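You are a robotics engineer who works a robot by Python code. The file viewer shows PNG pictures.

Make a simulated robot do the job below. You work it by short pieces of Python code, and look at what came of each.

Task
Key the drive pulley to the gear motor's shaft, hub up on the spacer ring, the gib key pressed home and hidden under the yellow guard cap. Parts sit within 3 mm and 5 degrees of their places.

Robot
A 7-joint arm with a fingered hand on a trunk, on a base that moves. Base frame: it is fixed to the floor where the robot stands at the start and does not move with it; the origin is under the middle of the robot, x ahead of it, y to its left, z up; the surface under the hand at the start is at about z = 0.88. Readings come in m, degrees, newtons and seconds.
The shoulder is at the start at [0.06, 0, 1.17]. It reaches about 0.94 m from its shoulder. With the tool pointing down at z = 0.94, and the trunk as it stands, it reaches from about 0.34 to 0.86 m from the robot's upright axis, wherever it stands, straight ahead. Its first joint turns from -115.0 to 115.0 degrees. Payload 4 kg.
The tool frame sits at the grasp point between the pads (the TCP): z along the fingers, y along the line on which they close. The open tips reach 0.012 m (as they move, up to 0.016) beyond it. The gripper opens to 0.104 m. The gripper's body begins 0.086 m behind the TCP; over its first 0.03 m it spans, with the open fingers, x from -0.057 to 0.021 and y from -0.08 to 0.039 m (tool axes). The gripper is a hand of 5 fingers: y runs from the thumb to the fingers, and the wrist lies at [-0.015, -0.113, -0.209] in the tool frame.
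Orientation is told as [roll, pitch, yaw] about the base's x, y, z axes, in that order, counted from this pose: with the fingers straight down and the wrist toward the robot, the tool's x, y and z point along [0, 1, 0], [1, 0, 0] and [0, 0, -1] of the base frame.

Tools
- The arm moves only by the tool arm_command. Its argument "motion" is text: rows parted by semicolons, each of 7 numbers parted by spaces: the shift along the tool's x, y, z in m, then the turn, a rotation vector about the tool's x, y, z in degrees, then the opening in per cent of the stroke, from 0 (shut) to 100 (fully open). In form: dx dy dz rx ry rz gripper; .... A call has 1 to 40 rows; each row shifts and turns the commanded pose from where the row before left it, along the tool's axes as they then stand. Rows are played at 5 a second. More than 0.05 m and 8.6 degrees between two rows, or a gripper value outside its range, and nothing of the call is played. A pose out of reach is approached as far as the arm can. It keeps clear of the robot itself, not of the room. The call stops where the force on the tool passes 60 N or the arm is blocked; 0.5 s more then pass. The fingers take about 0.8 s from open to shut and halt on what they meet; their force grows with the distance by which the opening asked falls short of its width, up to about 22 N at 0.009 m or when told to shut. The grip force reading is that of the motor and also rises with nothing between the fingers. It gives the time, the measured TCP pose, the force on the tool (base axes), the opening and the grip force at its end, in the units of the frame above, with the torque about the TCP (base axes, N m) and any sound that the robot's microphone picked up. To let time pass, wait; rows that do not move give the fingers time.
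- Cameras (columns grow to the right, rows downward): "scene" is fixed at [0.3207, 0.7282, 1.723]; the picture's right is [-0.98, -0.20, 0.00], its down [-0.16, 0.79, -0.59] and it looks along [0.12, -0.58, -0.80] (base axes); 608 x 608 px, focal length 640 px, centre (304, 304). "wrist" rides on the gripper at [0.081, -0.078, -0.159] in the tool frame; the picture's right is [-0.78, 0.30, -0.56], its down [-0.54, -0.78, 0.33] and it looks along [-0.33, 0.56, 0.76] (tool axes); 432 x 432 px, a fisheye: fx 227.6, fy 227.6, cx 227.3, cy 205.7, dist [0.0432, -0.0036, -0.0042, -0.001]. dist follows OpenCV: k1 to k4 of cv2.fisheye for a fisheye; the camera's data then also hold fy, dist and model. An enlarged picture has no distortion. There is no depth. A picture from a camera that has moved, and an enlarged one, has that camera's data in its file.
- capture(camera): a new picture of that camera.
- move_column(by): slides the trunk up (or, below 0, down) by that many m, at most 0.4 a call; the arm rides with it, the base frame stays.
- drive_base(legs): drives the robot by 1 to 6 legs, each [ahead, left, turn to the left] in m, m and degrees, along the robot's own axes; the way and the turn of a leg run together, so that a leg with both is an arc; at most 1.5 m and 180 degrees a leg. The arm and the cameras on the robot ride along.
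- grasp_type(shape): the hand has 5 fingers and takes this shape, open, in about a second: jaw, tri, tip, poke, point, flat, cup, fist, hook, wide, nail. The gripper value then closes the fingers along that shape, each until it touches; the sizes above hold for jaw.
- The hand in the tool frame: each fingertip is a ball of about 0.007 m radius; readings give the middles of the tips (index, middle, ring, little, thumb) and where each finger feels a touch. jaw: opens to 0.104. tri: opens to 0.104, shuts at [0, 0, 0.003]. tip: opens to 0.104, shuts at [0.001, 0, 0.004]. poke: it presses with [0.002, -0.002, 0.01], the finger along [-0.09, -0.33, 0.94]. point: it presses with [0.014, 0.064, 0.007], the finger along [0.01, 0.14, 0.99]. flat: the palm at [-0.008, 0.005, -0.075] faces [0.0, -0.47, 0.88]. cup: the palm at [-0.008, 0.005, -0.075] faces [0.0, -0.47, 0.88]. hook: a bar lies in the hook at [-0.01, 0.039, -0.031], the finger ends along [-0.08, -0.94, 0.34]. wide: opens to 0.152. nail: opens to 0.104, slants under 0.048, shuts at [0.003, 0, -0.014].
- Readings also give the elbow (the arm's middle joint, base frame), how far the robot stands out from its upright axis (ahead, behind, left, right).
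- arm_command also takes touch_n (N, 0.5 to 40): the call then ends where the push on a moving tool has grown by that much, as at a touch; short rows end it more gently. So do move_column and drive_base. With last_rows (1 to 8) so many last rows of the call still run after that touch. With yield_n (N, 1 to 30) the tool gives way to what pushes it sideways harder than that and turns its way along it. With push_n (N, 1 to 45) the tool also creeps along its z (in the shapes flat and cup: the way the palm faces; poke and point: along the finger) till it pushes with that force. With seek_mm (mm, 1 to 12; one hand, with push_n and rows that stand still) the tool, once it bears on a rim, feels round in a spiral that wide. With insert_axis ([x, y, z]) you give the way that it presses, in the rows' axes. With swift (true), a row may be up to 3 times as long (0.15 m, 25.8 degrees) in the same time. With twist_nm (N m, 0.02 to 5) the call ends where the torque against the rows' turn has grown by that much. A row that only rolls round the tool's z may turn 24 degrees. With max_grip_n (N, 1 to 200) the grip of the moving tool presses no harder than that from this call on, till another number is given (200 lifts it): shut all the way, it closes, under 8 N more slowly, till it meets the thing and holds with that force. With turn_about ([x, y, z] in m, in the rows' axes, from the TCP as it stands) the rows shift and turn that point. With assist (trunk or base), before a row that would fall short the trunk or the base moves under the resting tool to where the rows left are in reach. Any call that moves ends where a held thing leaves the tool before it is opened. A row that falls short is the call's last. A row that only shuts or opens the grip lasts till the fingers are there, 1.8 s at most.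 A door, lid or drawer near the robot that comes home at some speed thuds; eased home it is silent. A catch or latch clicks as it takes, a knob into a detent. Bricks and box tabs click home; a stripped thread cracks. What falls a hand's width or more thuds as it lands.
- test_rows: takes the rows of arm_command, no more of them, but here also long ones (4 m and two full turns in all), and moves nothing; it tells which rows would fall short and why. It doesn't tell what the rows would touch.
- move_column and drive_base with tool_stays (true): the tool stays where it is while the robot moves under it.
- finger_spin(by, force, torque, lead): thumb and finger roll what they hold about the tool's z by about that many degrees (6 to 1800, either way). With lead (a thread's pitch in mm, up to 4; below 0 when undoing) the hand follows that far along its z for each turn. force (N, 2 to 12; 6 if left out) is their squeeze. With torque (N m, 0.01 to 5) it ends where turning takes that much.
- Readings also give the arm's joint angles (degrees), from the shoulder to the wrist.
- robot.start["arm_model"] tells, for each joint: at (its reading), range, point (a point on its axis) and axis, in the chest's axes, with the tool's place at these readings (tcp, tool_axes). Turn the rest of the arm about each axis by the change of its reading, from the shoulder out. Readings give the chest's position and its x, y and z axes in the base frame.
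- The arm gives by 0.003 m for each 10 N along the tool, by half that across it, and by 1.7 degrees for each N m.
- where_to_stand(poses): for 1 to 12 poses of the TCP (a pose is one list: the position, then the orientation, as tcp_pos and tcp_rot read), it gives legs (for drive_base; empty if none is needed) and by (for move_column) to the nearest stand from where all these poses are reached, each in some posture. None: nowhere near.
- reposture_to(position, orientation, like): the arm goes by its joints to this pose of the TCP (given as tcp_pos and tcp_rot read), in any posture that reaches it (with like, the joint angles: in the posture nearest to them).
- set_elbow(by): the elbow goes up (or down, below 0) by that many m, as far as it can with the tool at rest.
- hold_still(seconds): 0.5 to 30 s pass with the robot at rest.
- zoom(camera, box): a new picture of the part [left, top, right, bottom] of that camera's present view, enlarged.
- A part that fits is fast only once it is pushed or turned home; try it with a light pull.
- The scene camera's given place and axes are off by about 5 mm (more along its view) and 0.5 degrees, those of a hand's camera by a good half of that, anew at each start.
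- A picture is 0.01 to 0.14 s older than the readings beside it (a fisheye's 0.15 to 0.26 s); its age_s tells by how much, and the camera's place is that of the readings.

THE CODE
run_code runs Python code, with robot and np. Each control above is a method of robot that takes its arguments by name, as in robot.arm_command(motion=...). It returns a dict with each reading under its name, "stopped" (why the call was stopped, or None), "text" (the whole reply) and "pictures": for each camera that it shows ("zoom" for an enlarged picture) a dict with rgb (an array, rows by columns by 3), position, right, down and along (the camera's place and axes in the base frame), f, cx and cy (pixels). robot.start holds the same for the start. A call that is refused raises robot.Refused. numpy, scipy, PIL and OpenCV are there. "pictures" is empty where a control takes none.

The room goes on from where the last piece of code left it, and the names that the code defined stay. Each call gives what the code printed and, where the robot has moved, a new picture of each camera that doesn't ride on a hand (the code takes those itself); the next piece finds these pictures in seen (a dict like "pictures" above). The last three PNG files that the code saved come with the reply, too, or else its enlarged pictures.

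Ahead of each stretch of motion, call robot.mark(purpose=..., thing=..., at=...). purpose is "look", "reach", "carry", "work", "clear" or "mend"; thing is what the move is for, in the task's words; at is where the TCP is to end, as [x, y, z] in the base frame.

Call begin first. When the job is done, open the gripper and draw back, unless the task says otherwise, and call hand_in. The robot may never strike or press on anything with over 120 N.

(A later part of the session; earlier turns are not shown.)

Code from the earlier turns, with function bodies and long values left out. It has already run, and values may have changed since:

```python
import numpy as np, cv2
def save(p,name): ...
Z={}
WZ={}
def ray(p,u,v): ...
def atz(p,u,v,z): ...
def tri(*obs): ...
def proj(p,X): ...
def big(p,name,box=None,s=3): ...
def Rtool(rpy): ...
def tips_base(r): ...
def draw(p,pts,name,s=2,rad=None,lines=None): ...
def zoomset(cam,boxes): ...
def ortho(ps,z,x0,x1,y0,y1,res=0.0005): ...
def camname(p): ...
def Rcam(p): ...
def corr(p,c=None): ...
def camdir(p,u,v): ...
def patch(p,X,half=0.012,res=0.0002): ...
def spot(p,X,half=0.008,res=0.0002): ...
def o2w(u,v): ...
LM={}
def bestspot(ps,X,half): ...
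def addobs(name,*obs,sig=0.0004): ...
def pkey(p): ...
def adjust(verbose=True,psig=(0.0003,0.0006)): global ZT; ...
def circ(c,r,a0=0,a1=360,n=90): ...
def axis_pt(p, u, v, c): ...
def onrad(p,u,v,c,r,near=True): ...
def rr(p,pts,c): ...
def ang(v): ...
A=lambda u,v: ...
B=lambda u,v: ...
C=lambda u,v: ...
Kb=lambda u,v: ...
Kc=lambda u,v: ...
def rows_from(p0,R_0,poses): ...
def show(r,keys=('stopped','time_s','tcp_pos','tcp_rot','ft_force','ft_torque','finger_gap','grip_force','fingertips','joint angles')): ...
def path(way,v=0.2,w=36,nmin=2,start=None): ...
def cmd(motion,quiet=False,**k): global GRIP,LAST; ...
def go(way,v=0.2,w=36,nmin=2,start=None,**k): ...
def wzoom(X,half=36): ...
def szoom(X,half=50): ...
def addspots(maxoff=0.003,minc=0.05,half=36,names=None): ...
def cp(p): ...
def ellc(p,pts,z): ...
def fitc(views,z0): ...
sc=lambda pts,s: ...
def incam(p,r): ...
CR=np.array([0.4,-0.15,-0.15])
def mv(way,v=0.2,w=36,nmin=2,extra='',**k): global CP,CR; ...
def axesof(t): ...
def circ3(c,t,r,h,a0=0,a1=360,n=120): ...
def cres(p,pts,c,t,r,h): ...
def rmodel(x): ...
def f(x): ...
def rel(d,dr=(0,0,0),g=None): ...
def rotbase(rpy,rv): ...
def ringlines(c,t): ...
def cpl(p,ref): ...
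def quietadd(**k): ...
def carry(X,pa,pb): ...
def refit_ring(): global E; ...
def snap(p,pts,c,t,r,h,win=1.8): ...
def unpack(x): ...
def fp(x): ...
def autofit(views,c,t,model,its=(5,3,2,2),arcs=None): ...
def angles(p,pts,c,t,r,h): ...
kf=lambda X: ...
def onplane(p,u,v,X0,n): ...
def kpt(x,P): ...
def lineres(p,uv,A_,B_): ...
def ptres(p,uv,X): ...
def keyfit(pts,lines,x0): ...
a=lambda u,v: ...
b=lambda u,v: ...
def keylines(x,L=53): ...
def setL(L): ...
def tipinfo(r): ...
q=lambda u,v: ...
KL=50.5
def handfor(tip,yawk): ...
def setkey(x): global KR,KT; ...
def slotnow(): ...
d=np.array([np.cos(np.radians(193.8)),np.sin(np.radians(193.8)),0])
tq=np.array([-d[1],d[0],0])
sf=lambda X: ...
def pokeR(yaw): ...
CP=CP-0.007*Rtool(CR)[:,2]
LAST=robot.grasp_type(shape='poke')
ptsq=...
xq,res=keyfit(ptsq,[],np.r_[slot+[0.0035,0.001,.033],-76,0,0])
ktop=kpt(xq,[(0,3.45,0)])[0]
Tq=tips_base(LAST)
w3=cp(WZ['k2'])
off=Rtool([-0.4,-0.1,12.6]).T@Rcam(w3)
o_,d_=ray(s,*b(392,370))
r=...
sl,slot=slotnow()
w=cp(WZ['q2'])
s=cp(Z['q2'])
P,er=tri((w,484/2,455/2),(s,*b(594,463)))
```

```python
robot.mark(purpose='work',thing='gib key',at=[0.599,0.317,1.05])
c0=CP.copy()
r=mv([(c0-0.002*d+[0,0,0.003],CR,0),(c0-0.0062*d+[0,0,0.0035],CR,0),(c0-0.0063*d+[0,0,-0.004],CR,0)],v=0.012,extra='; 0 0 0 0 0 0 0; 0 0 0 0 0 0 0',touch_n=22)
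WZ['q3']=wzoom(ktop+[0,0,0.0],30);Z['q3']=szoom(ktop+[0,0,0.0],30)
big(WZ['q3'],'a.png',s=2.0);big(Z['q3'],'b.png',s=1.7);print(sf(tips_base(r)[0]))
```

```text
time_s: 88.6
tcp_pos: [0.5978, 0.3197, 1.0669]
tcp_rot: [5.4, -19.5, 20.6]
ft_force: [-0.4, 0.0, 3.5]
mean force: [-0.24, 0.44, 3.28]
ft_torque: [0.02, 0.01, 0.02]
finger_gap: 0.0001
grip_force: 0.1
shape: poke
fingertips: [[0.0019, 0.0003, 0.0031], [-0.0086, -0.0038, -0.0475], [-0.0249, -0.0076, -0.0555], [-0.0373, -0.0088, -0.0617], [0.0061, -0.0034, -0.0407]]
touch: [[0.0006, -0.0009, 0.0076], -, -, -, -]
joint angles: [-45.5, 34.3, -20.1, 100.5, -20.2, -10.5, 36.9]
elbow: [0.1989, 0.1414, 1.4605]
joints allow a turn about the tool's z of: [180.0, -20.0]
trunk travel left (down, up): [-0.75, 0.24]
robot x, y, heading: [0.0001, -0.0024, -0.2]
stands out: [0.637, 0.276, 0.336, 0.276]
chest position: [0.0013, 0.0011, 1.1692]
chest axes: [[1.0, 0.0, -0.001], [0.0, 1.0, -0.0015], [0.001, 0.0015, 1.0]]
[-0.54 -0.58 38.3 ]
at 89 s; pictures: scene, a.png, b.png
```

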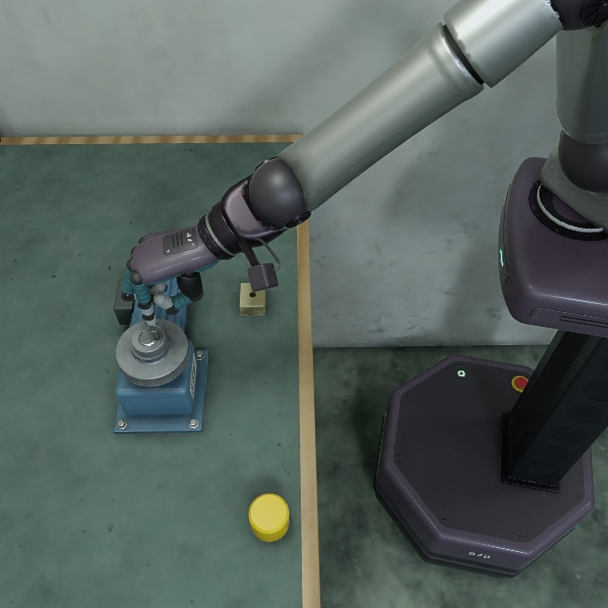

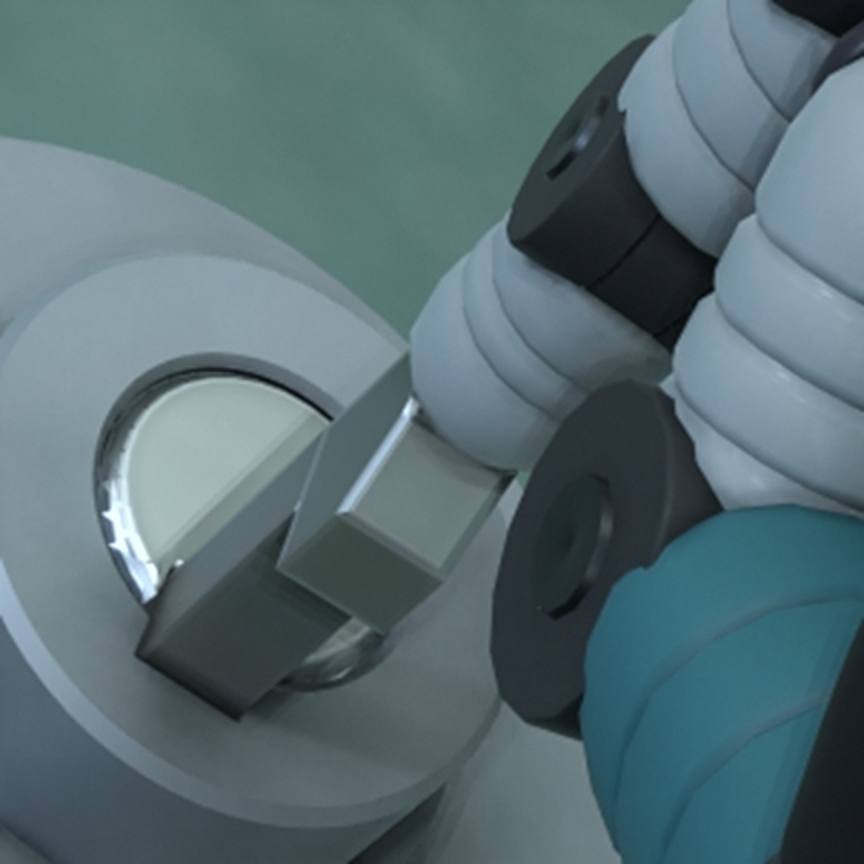

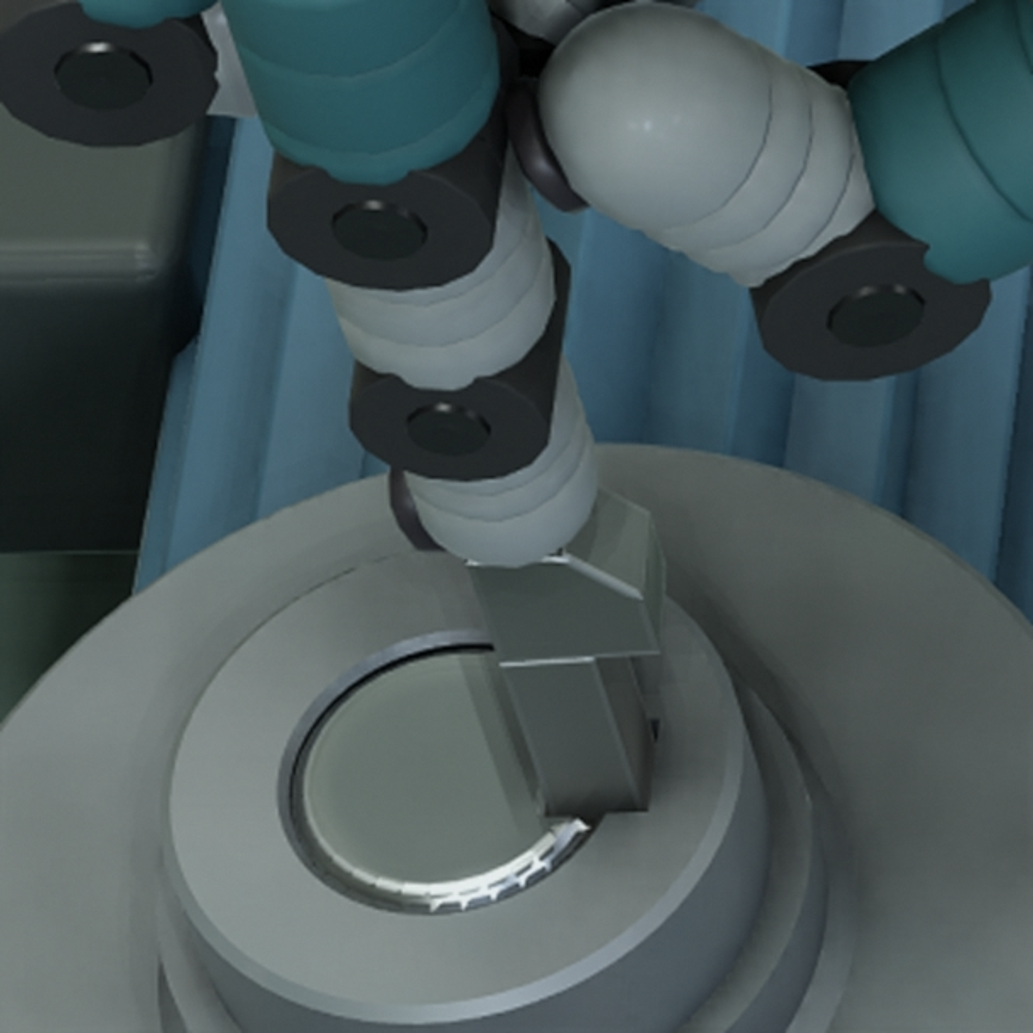

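```python
def keydepth(p):
    # height of the head's lower edge line on the near flat, from the scene picture
    return None
r=cmd('; '.join(['0 0 0 0 0 0 0']*10),push_n=30)
WZ['q4']=wzoom(ktop+[0,0,-0.01],30);Z['q4']=szoom(ktop+[0,0,0.0],30)
big(WZ['q4'],'a.png',s=2.0);big(Z['q4'],'b.png',s=1.7);print(sf(tips_base(r)[0]))
```

```text
time_s: 91.0
tcp_pos: [0.5987, 0.3186, 1.0481]
tcp_rot: [5.9, -20.7, 20.4]
ft_force: [-3.3, -1.7, 28.5]
mean force: [-1.13, -0.15, 16.85]
ft_torque: [0.05, 0.01, 0.04]
finger_gap: 0.0001
grip_force: 0.1
shape: poke
fingertips: [[0.0019, 0.0003, 0.0031], [-0.0086, -0.0038, -0.0475], [-0.0249, -0.0076, -0.0555], [-0.0373, -0.0088, -0.0617], [0.0061, -0.0034, -0.0407]]
touch: [[0.0026, -0.0008, 0.0058], -, -, -, -]
joint angles: [-46.7, 37.6, -22.0, 100.8, -17.6, -15.0, 36.3]
elbow: [0.2076, 0.1527, 1.4488]
joints allow a turn about the tool's z of: [180.0, -350.0]
trunk travel left (down, up): [-0.75, 0.24]
robot x, y, heading: [0.0001, -0.0024, -0.2]
stands out: [0.637, 0.276, 0.335, 0.276]
chest position: [-0.0014, 0.0, 1.1706]
chest axes: [[1.0, 0.0, 0.0012], [0.0, 1.0, -0.0003], [-0.0012, 0.0003, 1.0]]
heard: snap
[-1.21  0.68 19.54]
at 91 s; pictures: scene, a.png, b.png
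```

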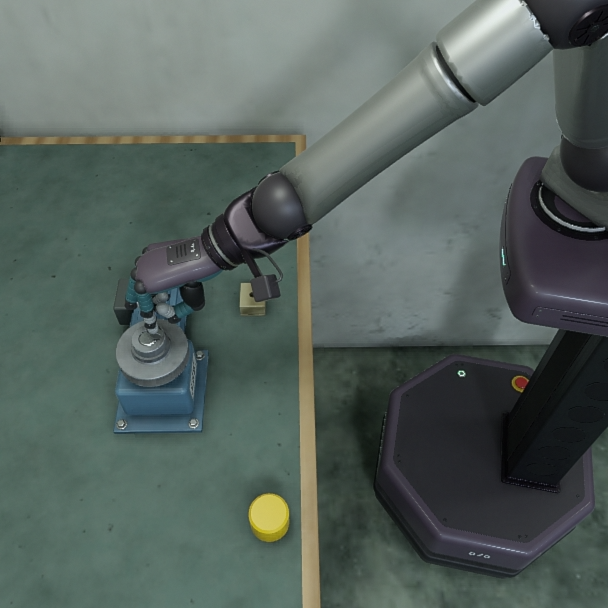

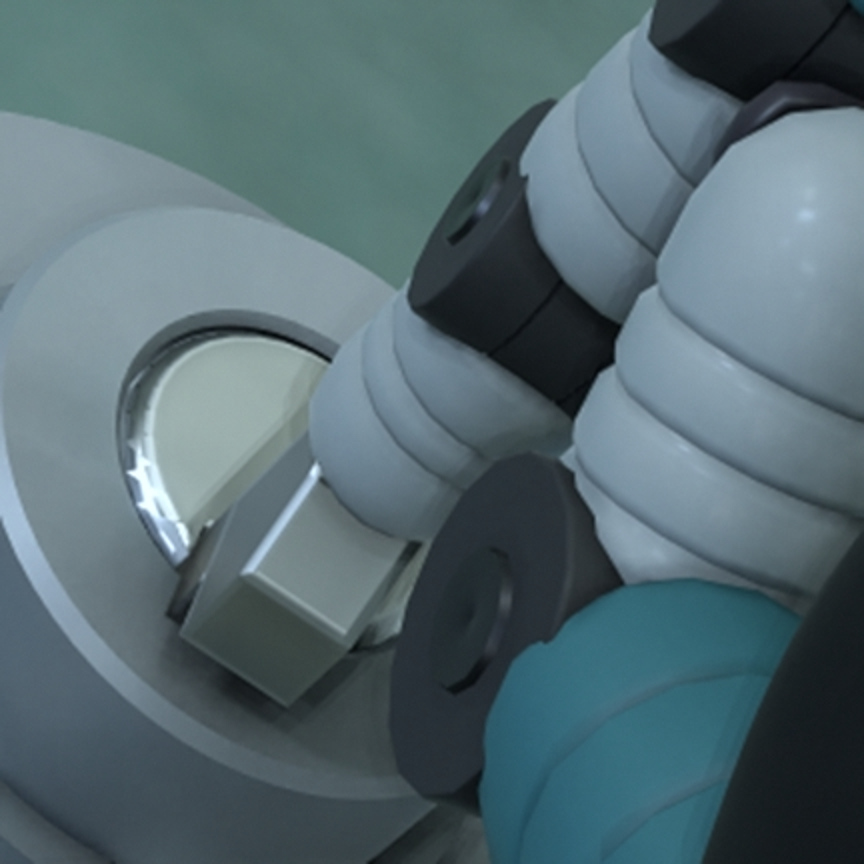

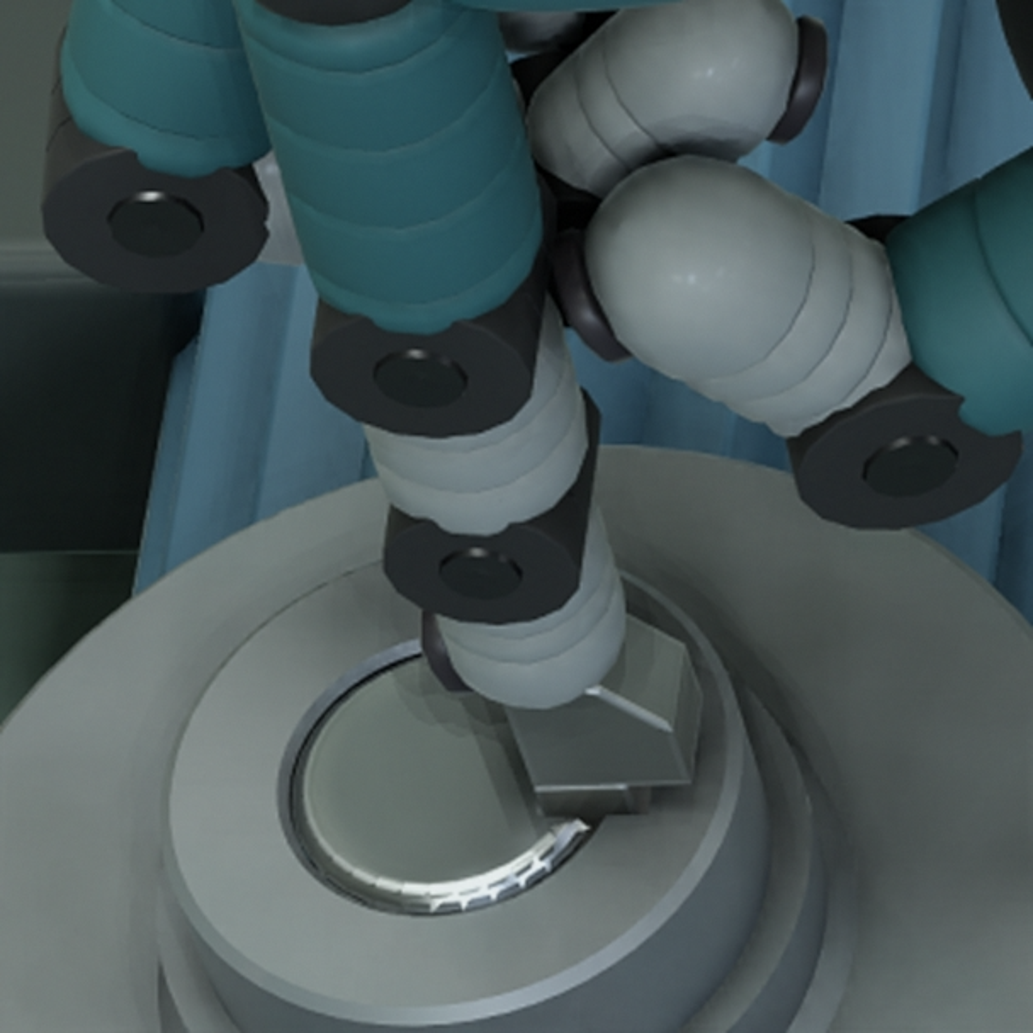

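```python
s=cp(Z['q4']);m1=sf(onplane(s,*b(691,784),slot-0.004*tq,tq));print('head underside',m1)
r=cmd('; '.join(['0 0 0 0 0 0 0']*5),push_n=38)
Z['q5']=szoom(ktop+[0,0,0.0],30);big(Z['q5'],'b.png',s=1.7);print(Z['q5']['cx'],Z['q4']['cx'],Z['q5']['cy'],Z['q4']['cy'])
g=lambda p:np.asarray(p['rgb']).astype(np.float32).mean(2)
t=g(Z['q4'])[425:470,360:415];m=cv2.matchTemplate(g(Z['q5'])[405:490,340:435],t,cv2.TM_CCOEFF_NORMED);print('shift px',np.array(np.unravel_index(m.argmax(),m.shape))-20,m.max())
```

```text
head underside [ 7.69 -4.    3.59]
time_s: 92.1
tcp_pos: [0.5988, 0.3187, 1.0478]
tcp_rot: [5.9, -21.0, 20.4]
ft_force: [-2.5, -0.7, 36.9]
mean force: [-2.72, -0.89, 34.52]
ft_torque: [0.08, 0.0, 0.01]
finger_gap: 0.0001
grip_force: 0.0
shape: poke
fingertips: [[0.0019, 0.0003, 0.0031], [-0.0086, -0.0038, -0.0475], [-0.0249, -0.0076, -0.0555], [-0.0373, -0.0088, -0.0617], [0.0061, -0.0034, -0.0407]]
touch: [[0.0022, -0.001, 0.0056], -, -, -, -]
joint angles: [-46.9, 37.9, -22.2, 100.8, -17.2, -15.6, 36.2]
elbow: [0.2089, 0.1582, 1.448]
joints allow a turn about the tool's z of: [180.0, -350.0]
trunk travel left (down, up): [-0.75, 0.24]
robot x, y, heading: [0.0001, -0.0024, -0.2]
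stands out: [0.637, 0.276, 0.335, 0.276]
chest position: [-0.0026, 0.0013, 1.1697]
chest axes: [[1.0, 0.0, 0.0019], [0.0, 1.0, 0.0001], [-0.0019, -0.0001, 1.0]]
1844.3 1844.3 111.5 111.5
shift px [1 0] 0.9801839
at 92 s; pictures: scene, b.png
```

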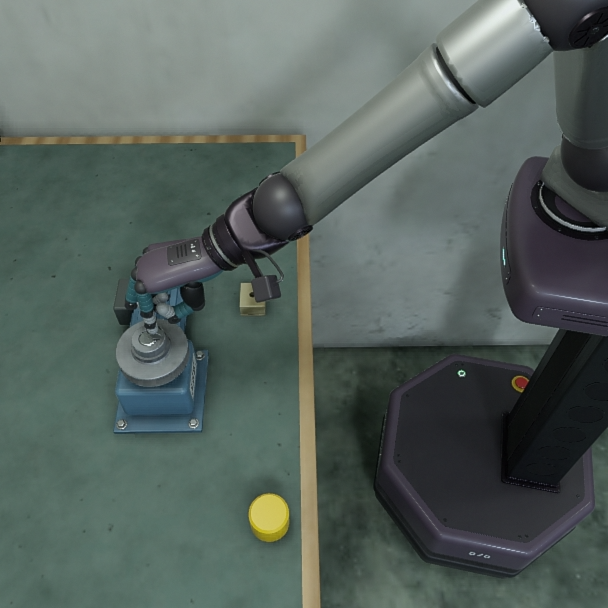

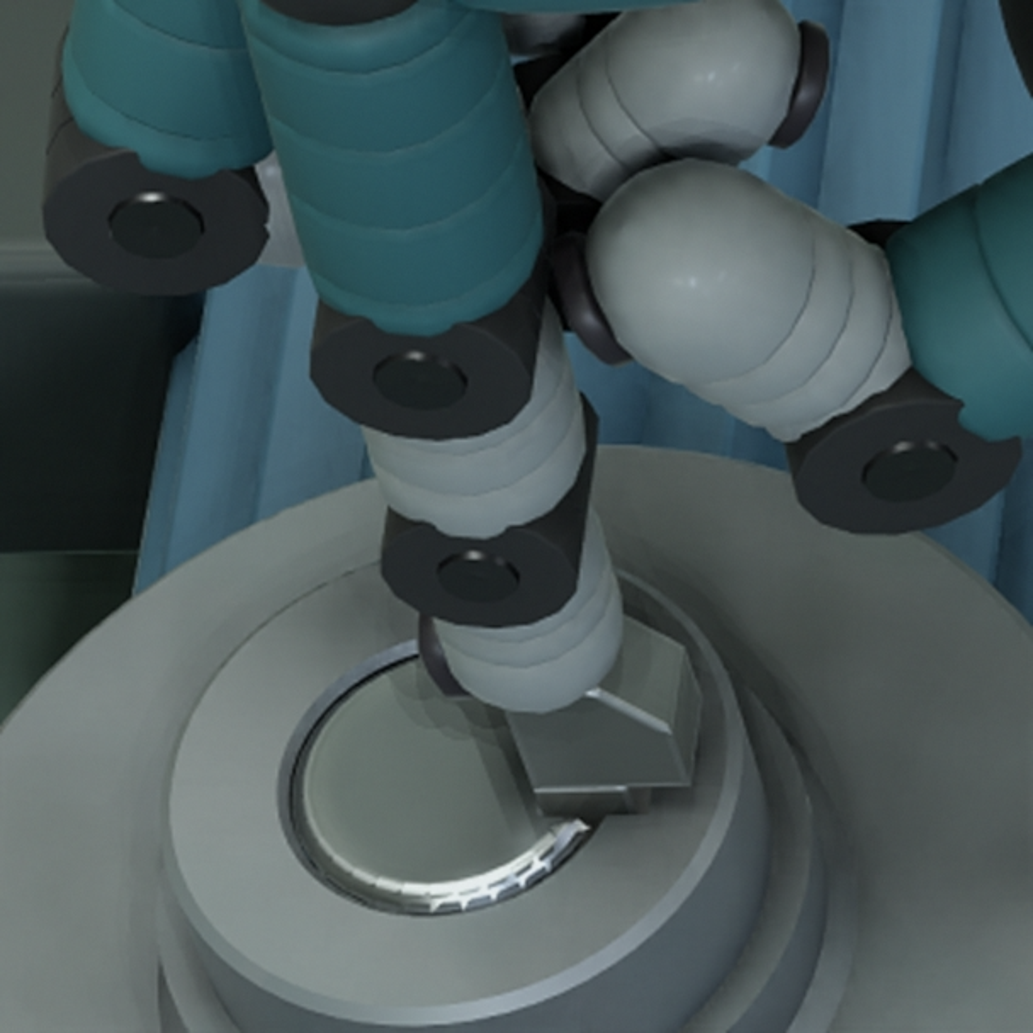

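```python
wc=cp(WZ['cap8']);scp=cp(Z['cap'])
capt=fitc([(wc,sc([(515,367),(360,610),(440,775),(599,510),(385,480),(560,670),(570,395)],2)),(scp,[(194,280),(410,276),(304,170),(300,386),(225,355),(378,352),(228,200),(378,198)])],0.917);print(capt)
capo=fitc([(wc,sc([(500,335),(335,620),(430,791),(604,500),(365,470)],2)),(scp,[(181,286),(425,280),(304,161),(300,405),(215,368),(390,366)])],0.914);print(capo)
cap=capt[0];print(onrad(scp,308,455,cap,capo[1]),onrad(wc,257/2,510/2,cap,capo[1]),onrad(wc,310/2,320/2,cap,capo[1]),ZT)
```

```text
(array([0.4135, 0.4814, 0.9176]), np.float64(0.02261436993206003), np.float64(0.0005043199627113165))
(array([0.4134, 0.4815, 0.9149]), np.float64(0.025491941817224428), np.float64(0.0002528783977539771))
[0.4079 0.5062 0.8789] [0.4348 0.4954 0.8813] [0.4372 0.472  0.8804] 0.8800892077706062
at 92 s; pictures: none, as the robot has not moved
```

```python
CP=np.r_[CP[:2],1.037]
robot.mark(purpose='clear',thing='gib key',at=[0.595,0.322,1.08])
r=mv([rel([0,0,0.02])],v=0.04,quiet=True);print(r['tcp_pos'],r['tcp_rot'],r['ft_force'],CP,CR)
Z['q6']=szoom(ktop+[0,0,-0.01],30);big(Z['q6'],'c.png',s=1.5)
CP=np.array([CP[0],CP[1],r['tcp_pos'][2]])
robot.mark(purpose='reach',thing='yellow guard cap',at=[0.4135,0.4814,0.909])
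r=mv([([0.585,0.33,1.085],CR*[0.85,0.85,1]+[0,0,2],0),([0.47,0.44,1.06],[1,-4,36],0),([0.4145,0.482,0.975],[0,0,40],0)],v=0.18,quiet=True);print(r['tcp_pos'],r['tcp_rot'])
LAST=robot.grasp_type(shape='tri');GRIP=100.;print(LAST['text'])
WZ['c1']=wzoom(cap,50);Z['c1']=szoom(cap+[0,0,0.02],55)
big(WZ['c1'],'a.png',s=2.0);big(Z['c1'],'b.png',s=1.5)
```

```text
[0.5995, 0.318, 1.0493] [5.4, -19.7, 20.6] [-2.1, 0.4, 8.4] [0.5982 0.3174 1.057 ] [  5.4691 -19.2628  21.0712]
[0.4178, 0.4809, 0.9687] [-0.1, 0.0, 39.8]
time_s: 97.1
tcp_pos: [0.4177, 0.481, 0.9687]
tcp_rot: [-0.1, 0.0, 39.8]
ft_force: [0.2, -0.8, -0.1]
ft_torque: [-0.02, 0.01, 0.0]
finger_gap: 0.0942
grip_force: 0.0
shape: tri
fingertips: [[0.0085, 0.0549, 0.0038], [-0.0096, 0.0512, 0.0042], [-0.0249, -0.0076, -0.0555], [-0.0379, -0.0069, -0.0615], [0.0011, -0.0563, 0.003]]
joint angles: [-61.1, 42.9, -8.5, 92.5, -25.7, 10.1, 40.9]
elbow: [0.1787, 0.2098, 1.4244]
trunk travel left (down, up): [-0.75, 0.24]
robot x, y, heading: [0.0001, -0.0024, -0.2]
stands out: [0.486, 0.276, 0.534, 0.276]
chest position: [0.0009, 0.0023, 1.1697]
chest axes: [[1.0, 0.0, -0.001], [0.0, 1.0, -0.0022], [0.001, 0.0022, 1.0]]
at 97 s; pictures: scene, c.png, a.png, b.png
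```

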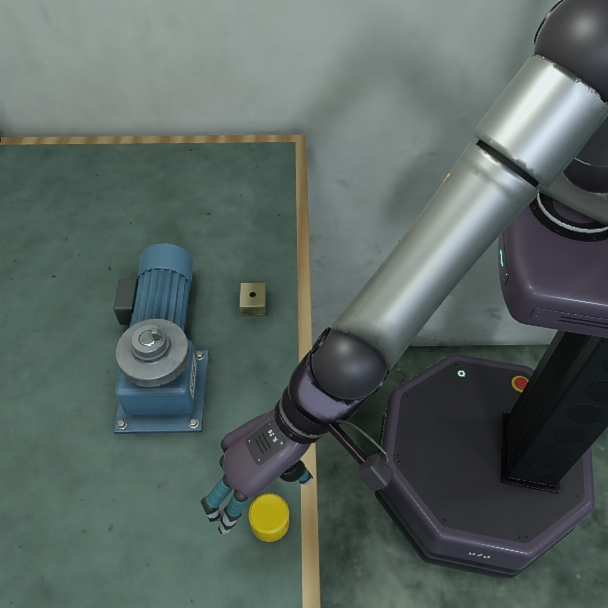

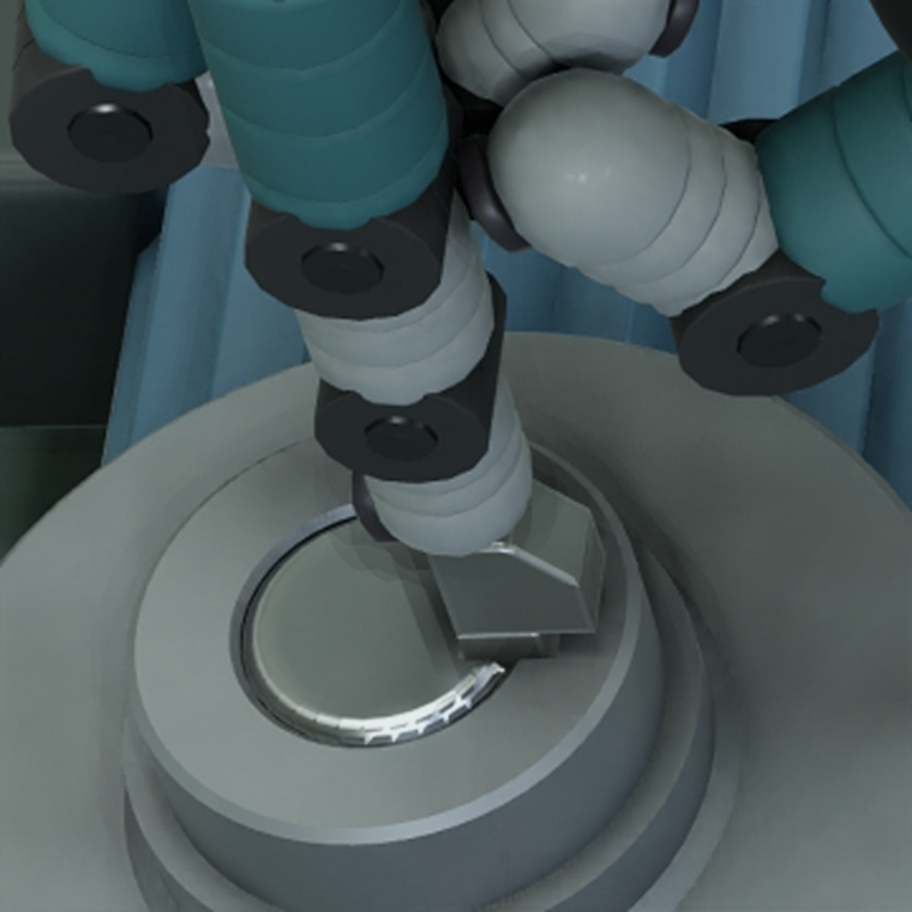

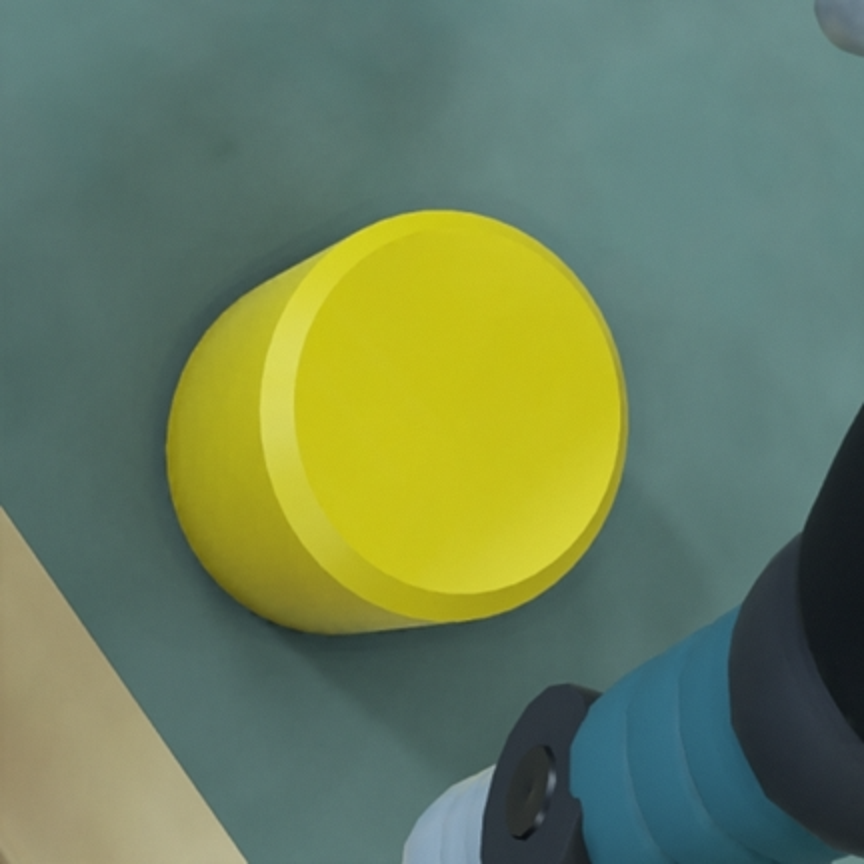

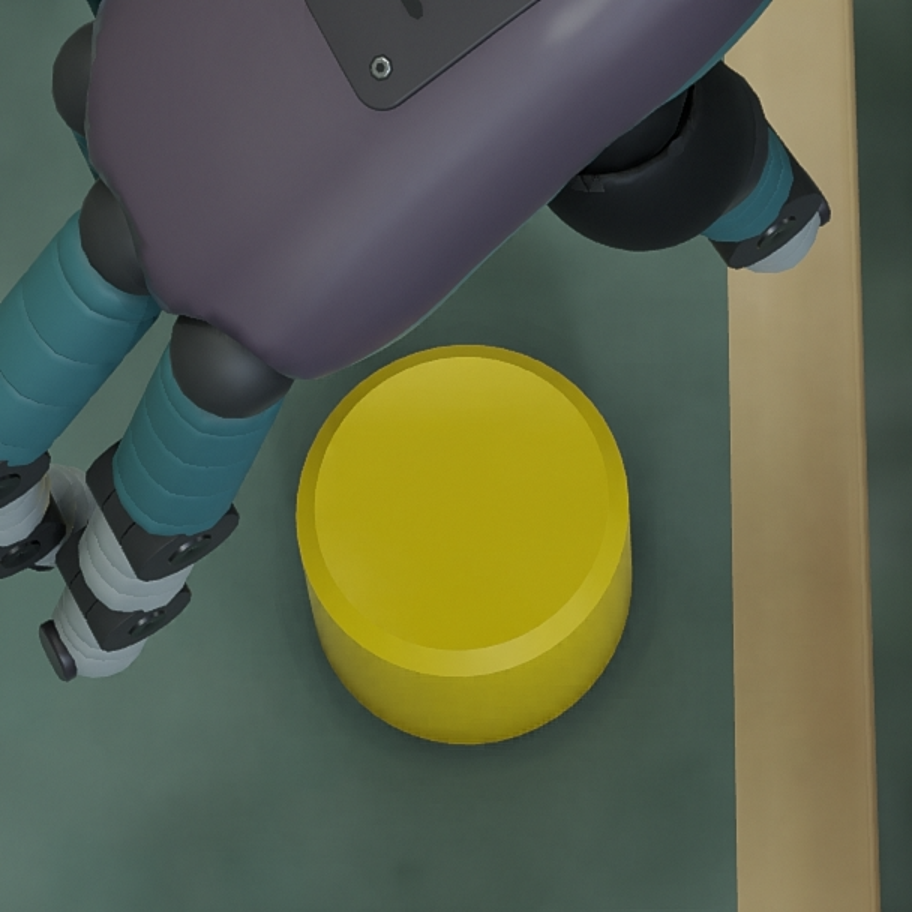

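```python
Z['q7']=szoom(ktop+[0,0,-0.01],30);big(Z['q7'],'c.png',s=1.7)
print(quietadd(maxoff=0.005))
w=WZ['c1'];s=Z['c1']
cw=ellc(corr(w),sc([(295,400),(465,594),(620,410),(335,530),(560,560),(330,295)],2),cap[2]);print(cw)
uv=proj(corr(w),cw[0])[0];us=proj(cp(s),ellc(cp(s),sc([(316,510),(465,357),(612,500),(460,650),(360,610),(570,600)],1.5),cap[2])[0])[0]
addobs('capc',(w,*uv),(s,*us),(WZ['cap8'],*proj(wc,cap)[0]))
e,al,names=adjust(psig=(0.001,0.002),verbose=False);Gc=refit_ring();w=cp(w)
G=w['position']+Rcam(w)@Gc;cap=LM['capc'];print('G',G,'cap',cap,'CP',CP)
Rt=Rtool(LAST['tcp_rot']);print('tcp by camera',w['position']-Rt@np.array([0.0783,-0.0746,-0.1538]))
```

```text
0
(array([0.4139, 0.4804, 0.9176]), np.float64(0.022505689923947893), np.float64(0.00019036749824372437))
G [0.4148 0.4809 0.9696] cap [0.4134 0.4812 0.9175] CP [0.4145 0.482  0.975 ]
tcp by camera [0.4164 0.4824 0.9686]
at 97 s; pictures: c.png
```

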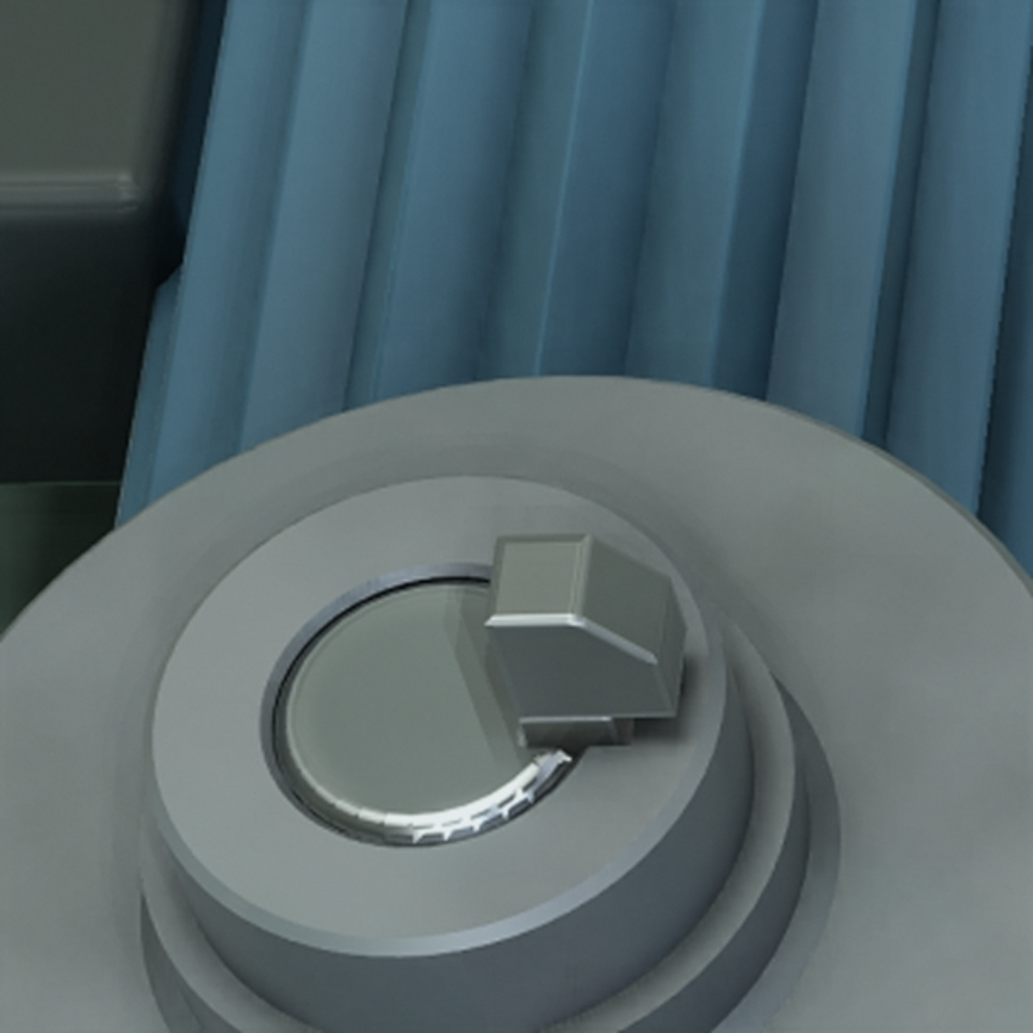

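```python
CP=np.array([0.4164,0.4824,0.9686])
r=mv([([0.415,0.4827,0.935],[0,0,40],72),([0.415,0.4827,0.908],[0,0,40],62)],v=0.07,quiet=True);print(r['tcp_pos'],r['tcp_rot'],r['ft_force'],r['finger_gap'])
r=cmd('; '.join(['0 0 0 0 0 0 0']*5),max_grip_n=16)
WZ['c2']=wzoom(cap-[0,0,0.012],60);Z['c2']=szoom(cap,55)
big(WZ['c2'],'a.png',s=2.4);big(Z['c2'],'b.png',s=1.5)
```

```text
[0.4158, 0.4835, 0.9084] [-0.1, 0.0, 39.8] [-0.7, 0.8, -0.1] 0.0652
time_s: 101.3
tcp_pos: [0.4157, 0.4834, 0.9083]
tcp_rot: [-0.1, 0.0, 39.8]
ft_force: [-0.2, 0.2, 0.1]
mean force: [-0.12, -0.01, 0.15]
ft_torque: [-0.05, -0.01, -0.01]
finger_gap: 0.0418
grip_force: 15.7
shape: tri
fingertips: [[0.0088, 0.0279, 0.0041], [-0.0082, 0.0279, 0.0041], [-0.024, -0.0065, -0.0637], [-0.0363, -0.0075, -0.0674], [0.0018, -0.0313, 0.0025]]
touch: [[0.0067, 0.0233, 0.004], [-0.009, 0.0222, 0.0042], -, -, [0.0006, -0.0255, 0.0036]]
joint angles: [-65.1, 50.9, -13.9, 92.0, -24.5, 2.9, 44.0]
elbow: [0.1751, 0.2479, 1.3912]
joints allow a turn about the tool's z of: [130.0, -150.0]
trunk travel left (down, up): [-0.75, 0.24]
robot x, y, heading: [0.0001, -0.0024, -0.2]
stands out: [0.475, 0.276, 0.531, 0.276]
chest position: [0.0009, 0.0024, 1.1697]
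chest axes: [[1.0, 0.0, -0.001], [0.0, 1.0, -0.0023], [0.001, 0.0023, 1.0]]
at 101 s; pictures: scene, a.png, b.png
```

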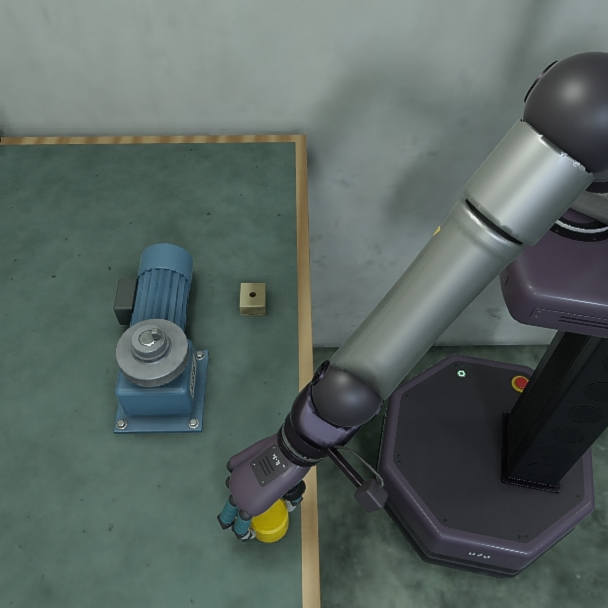

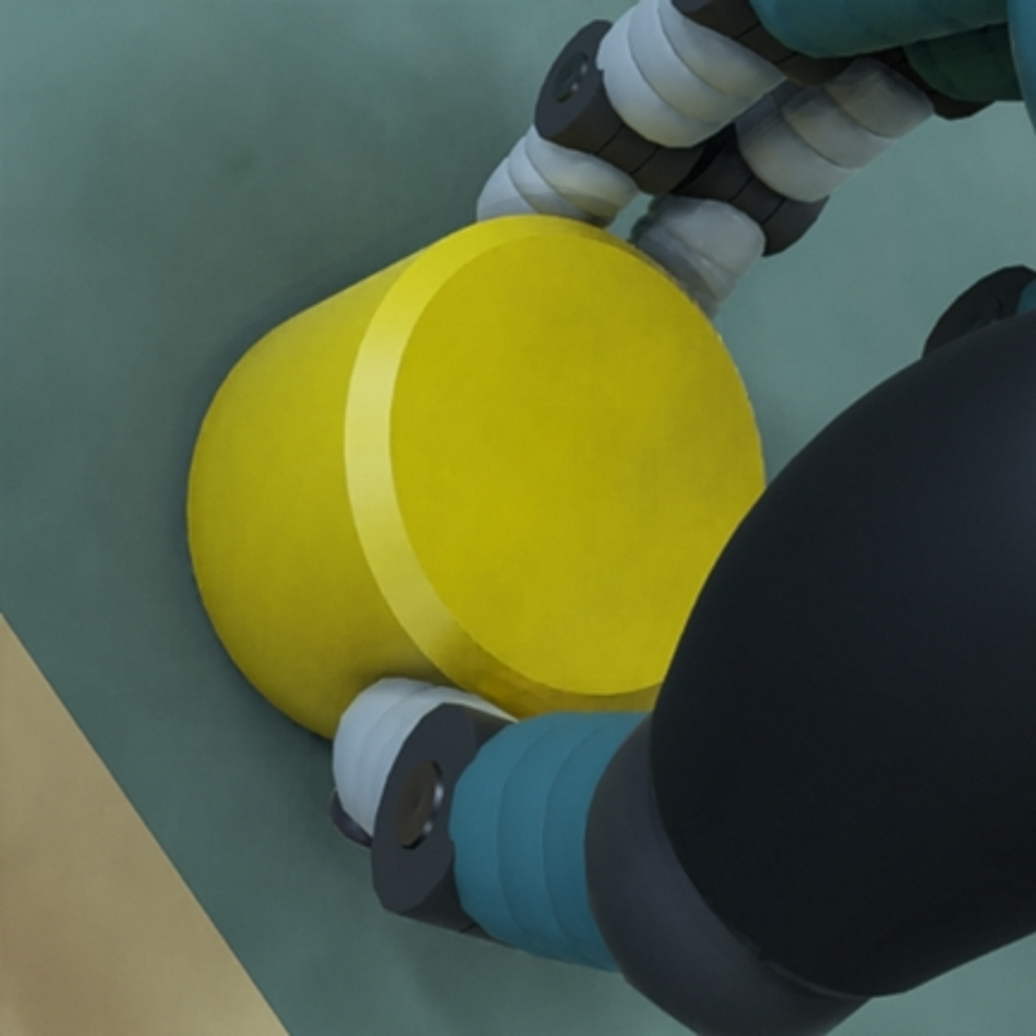

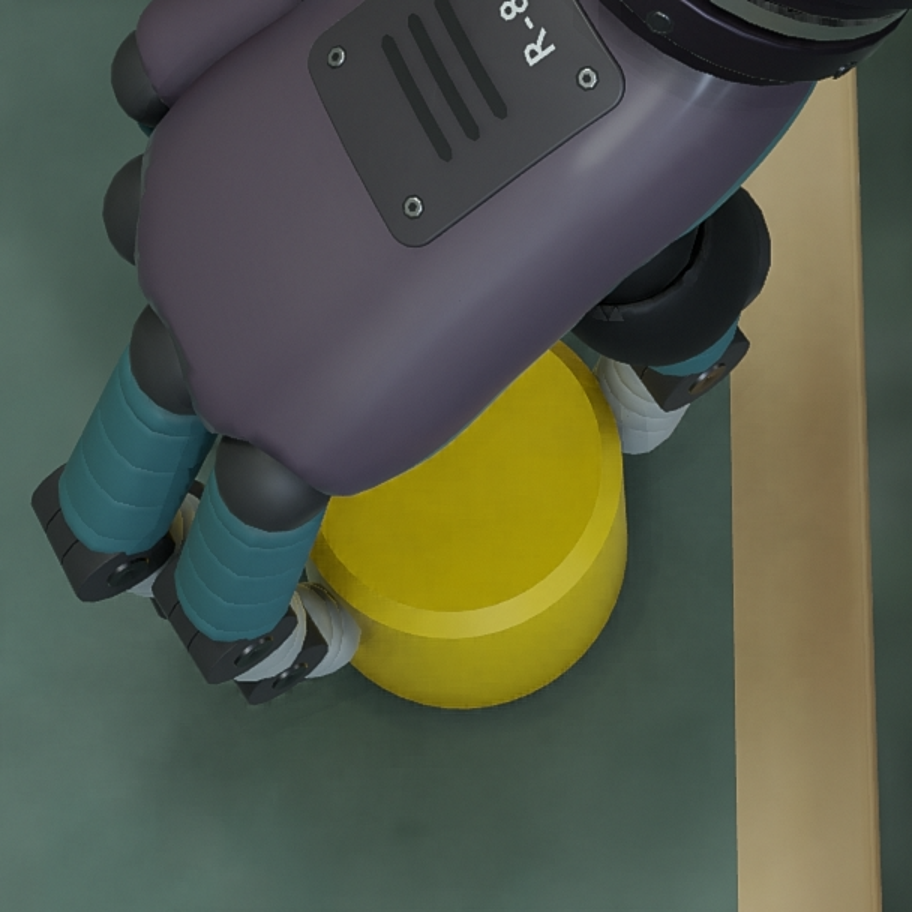

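```python
robot.mark(purpose='carry',thing='yellow guard cap',at=[0.611,0.325,1.041])
r=mv([([0.416,0.482,0.945],[0,0,40],0),([0.45,0.455,1.045],[0,0,39],0),([0.56,0.366,1.103],[0,0,36],0),([0.6105,0.3255,1.080],[0,0,35],0)],v=0.17,extra='; 0 0 0 0 0 0 0; 0 0 0 0 0 0 0')
WZ['c3']=wzoom([0.61,0.324,1.055],62);Z['c3']=szoom([0.61,0.324,1.05],45)
print(quietadd(maxoff=0.005));e,al,names=adjust(psig=(0.001,0.002),verbose=False)
big(WZ['c3'],'a.png',s=2.4);big(Z['c3'],'b.png',s=1.7)
```

```text
time_s: 104.4
tcp_pos: [0.6095, 0.3257, 1.0811]
tcp_rot: [-0.4, -0.1, 34.6]
ft_force: [-0.3, 0.0, -0.6]
mean force: [0.11, 0.07, -0.21]
ft_torque: [-0.01, -0.02, -0.01]
finger_gap: 0.042
grip_force: 15.8
shape: tri
fingertips: [[0.0092, 0.027, 0.0043], [-0.0082, 0.0279, 0.0041], [-0.0253, -0.0037, -0.0651], [-0.0371, -0.0048, -0.0713], [0.0018, -0.0313, 0.0025]]
touch: [[0.0069, 0.0225, 0.0037], [-0.008, 0.0228, 0.0039], -, -, [0.0013, -0.0256, 0.0026]]
joint angles: [-17.2, 38.2, 16.8, 79.6, -13.5, 26.7, 2.5]
elbow: [0.2678, 0.0654, 1.4471]
joints allow a turn about the tool's z of: [120.0, -100.0]
trunk travel left (down, up): [-0.75, 0.24]
robot x, y, heading: [0.0001, -0.0024, -0.2]
stands out: [0.672, 0.276, 0.371, 0.276]
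chest position: [0.002, 0.0008, 1.1707]
chest axes: [[1.0, 0.0, -0.0017], [0.0, 1.0, -0.0014], [0.0017, 0.0014, 1.0]]
8
at 104 s; pictures: scene, a.png, b.png
```

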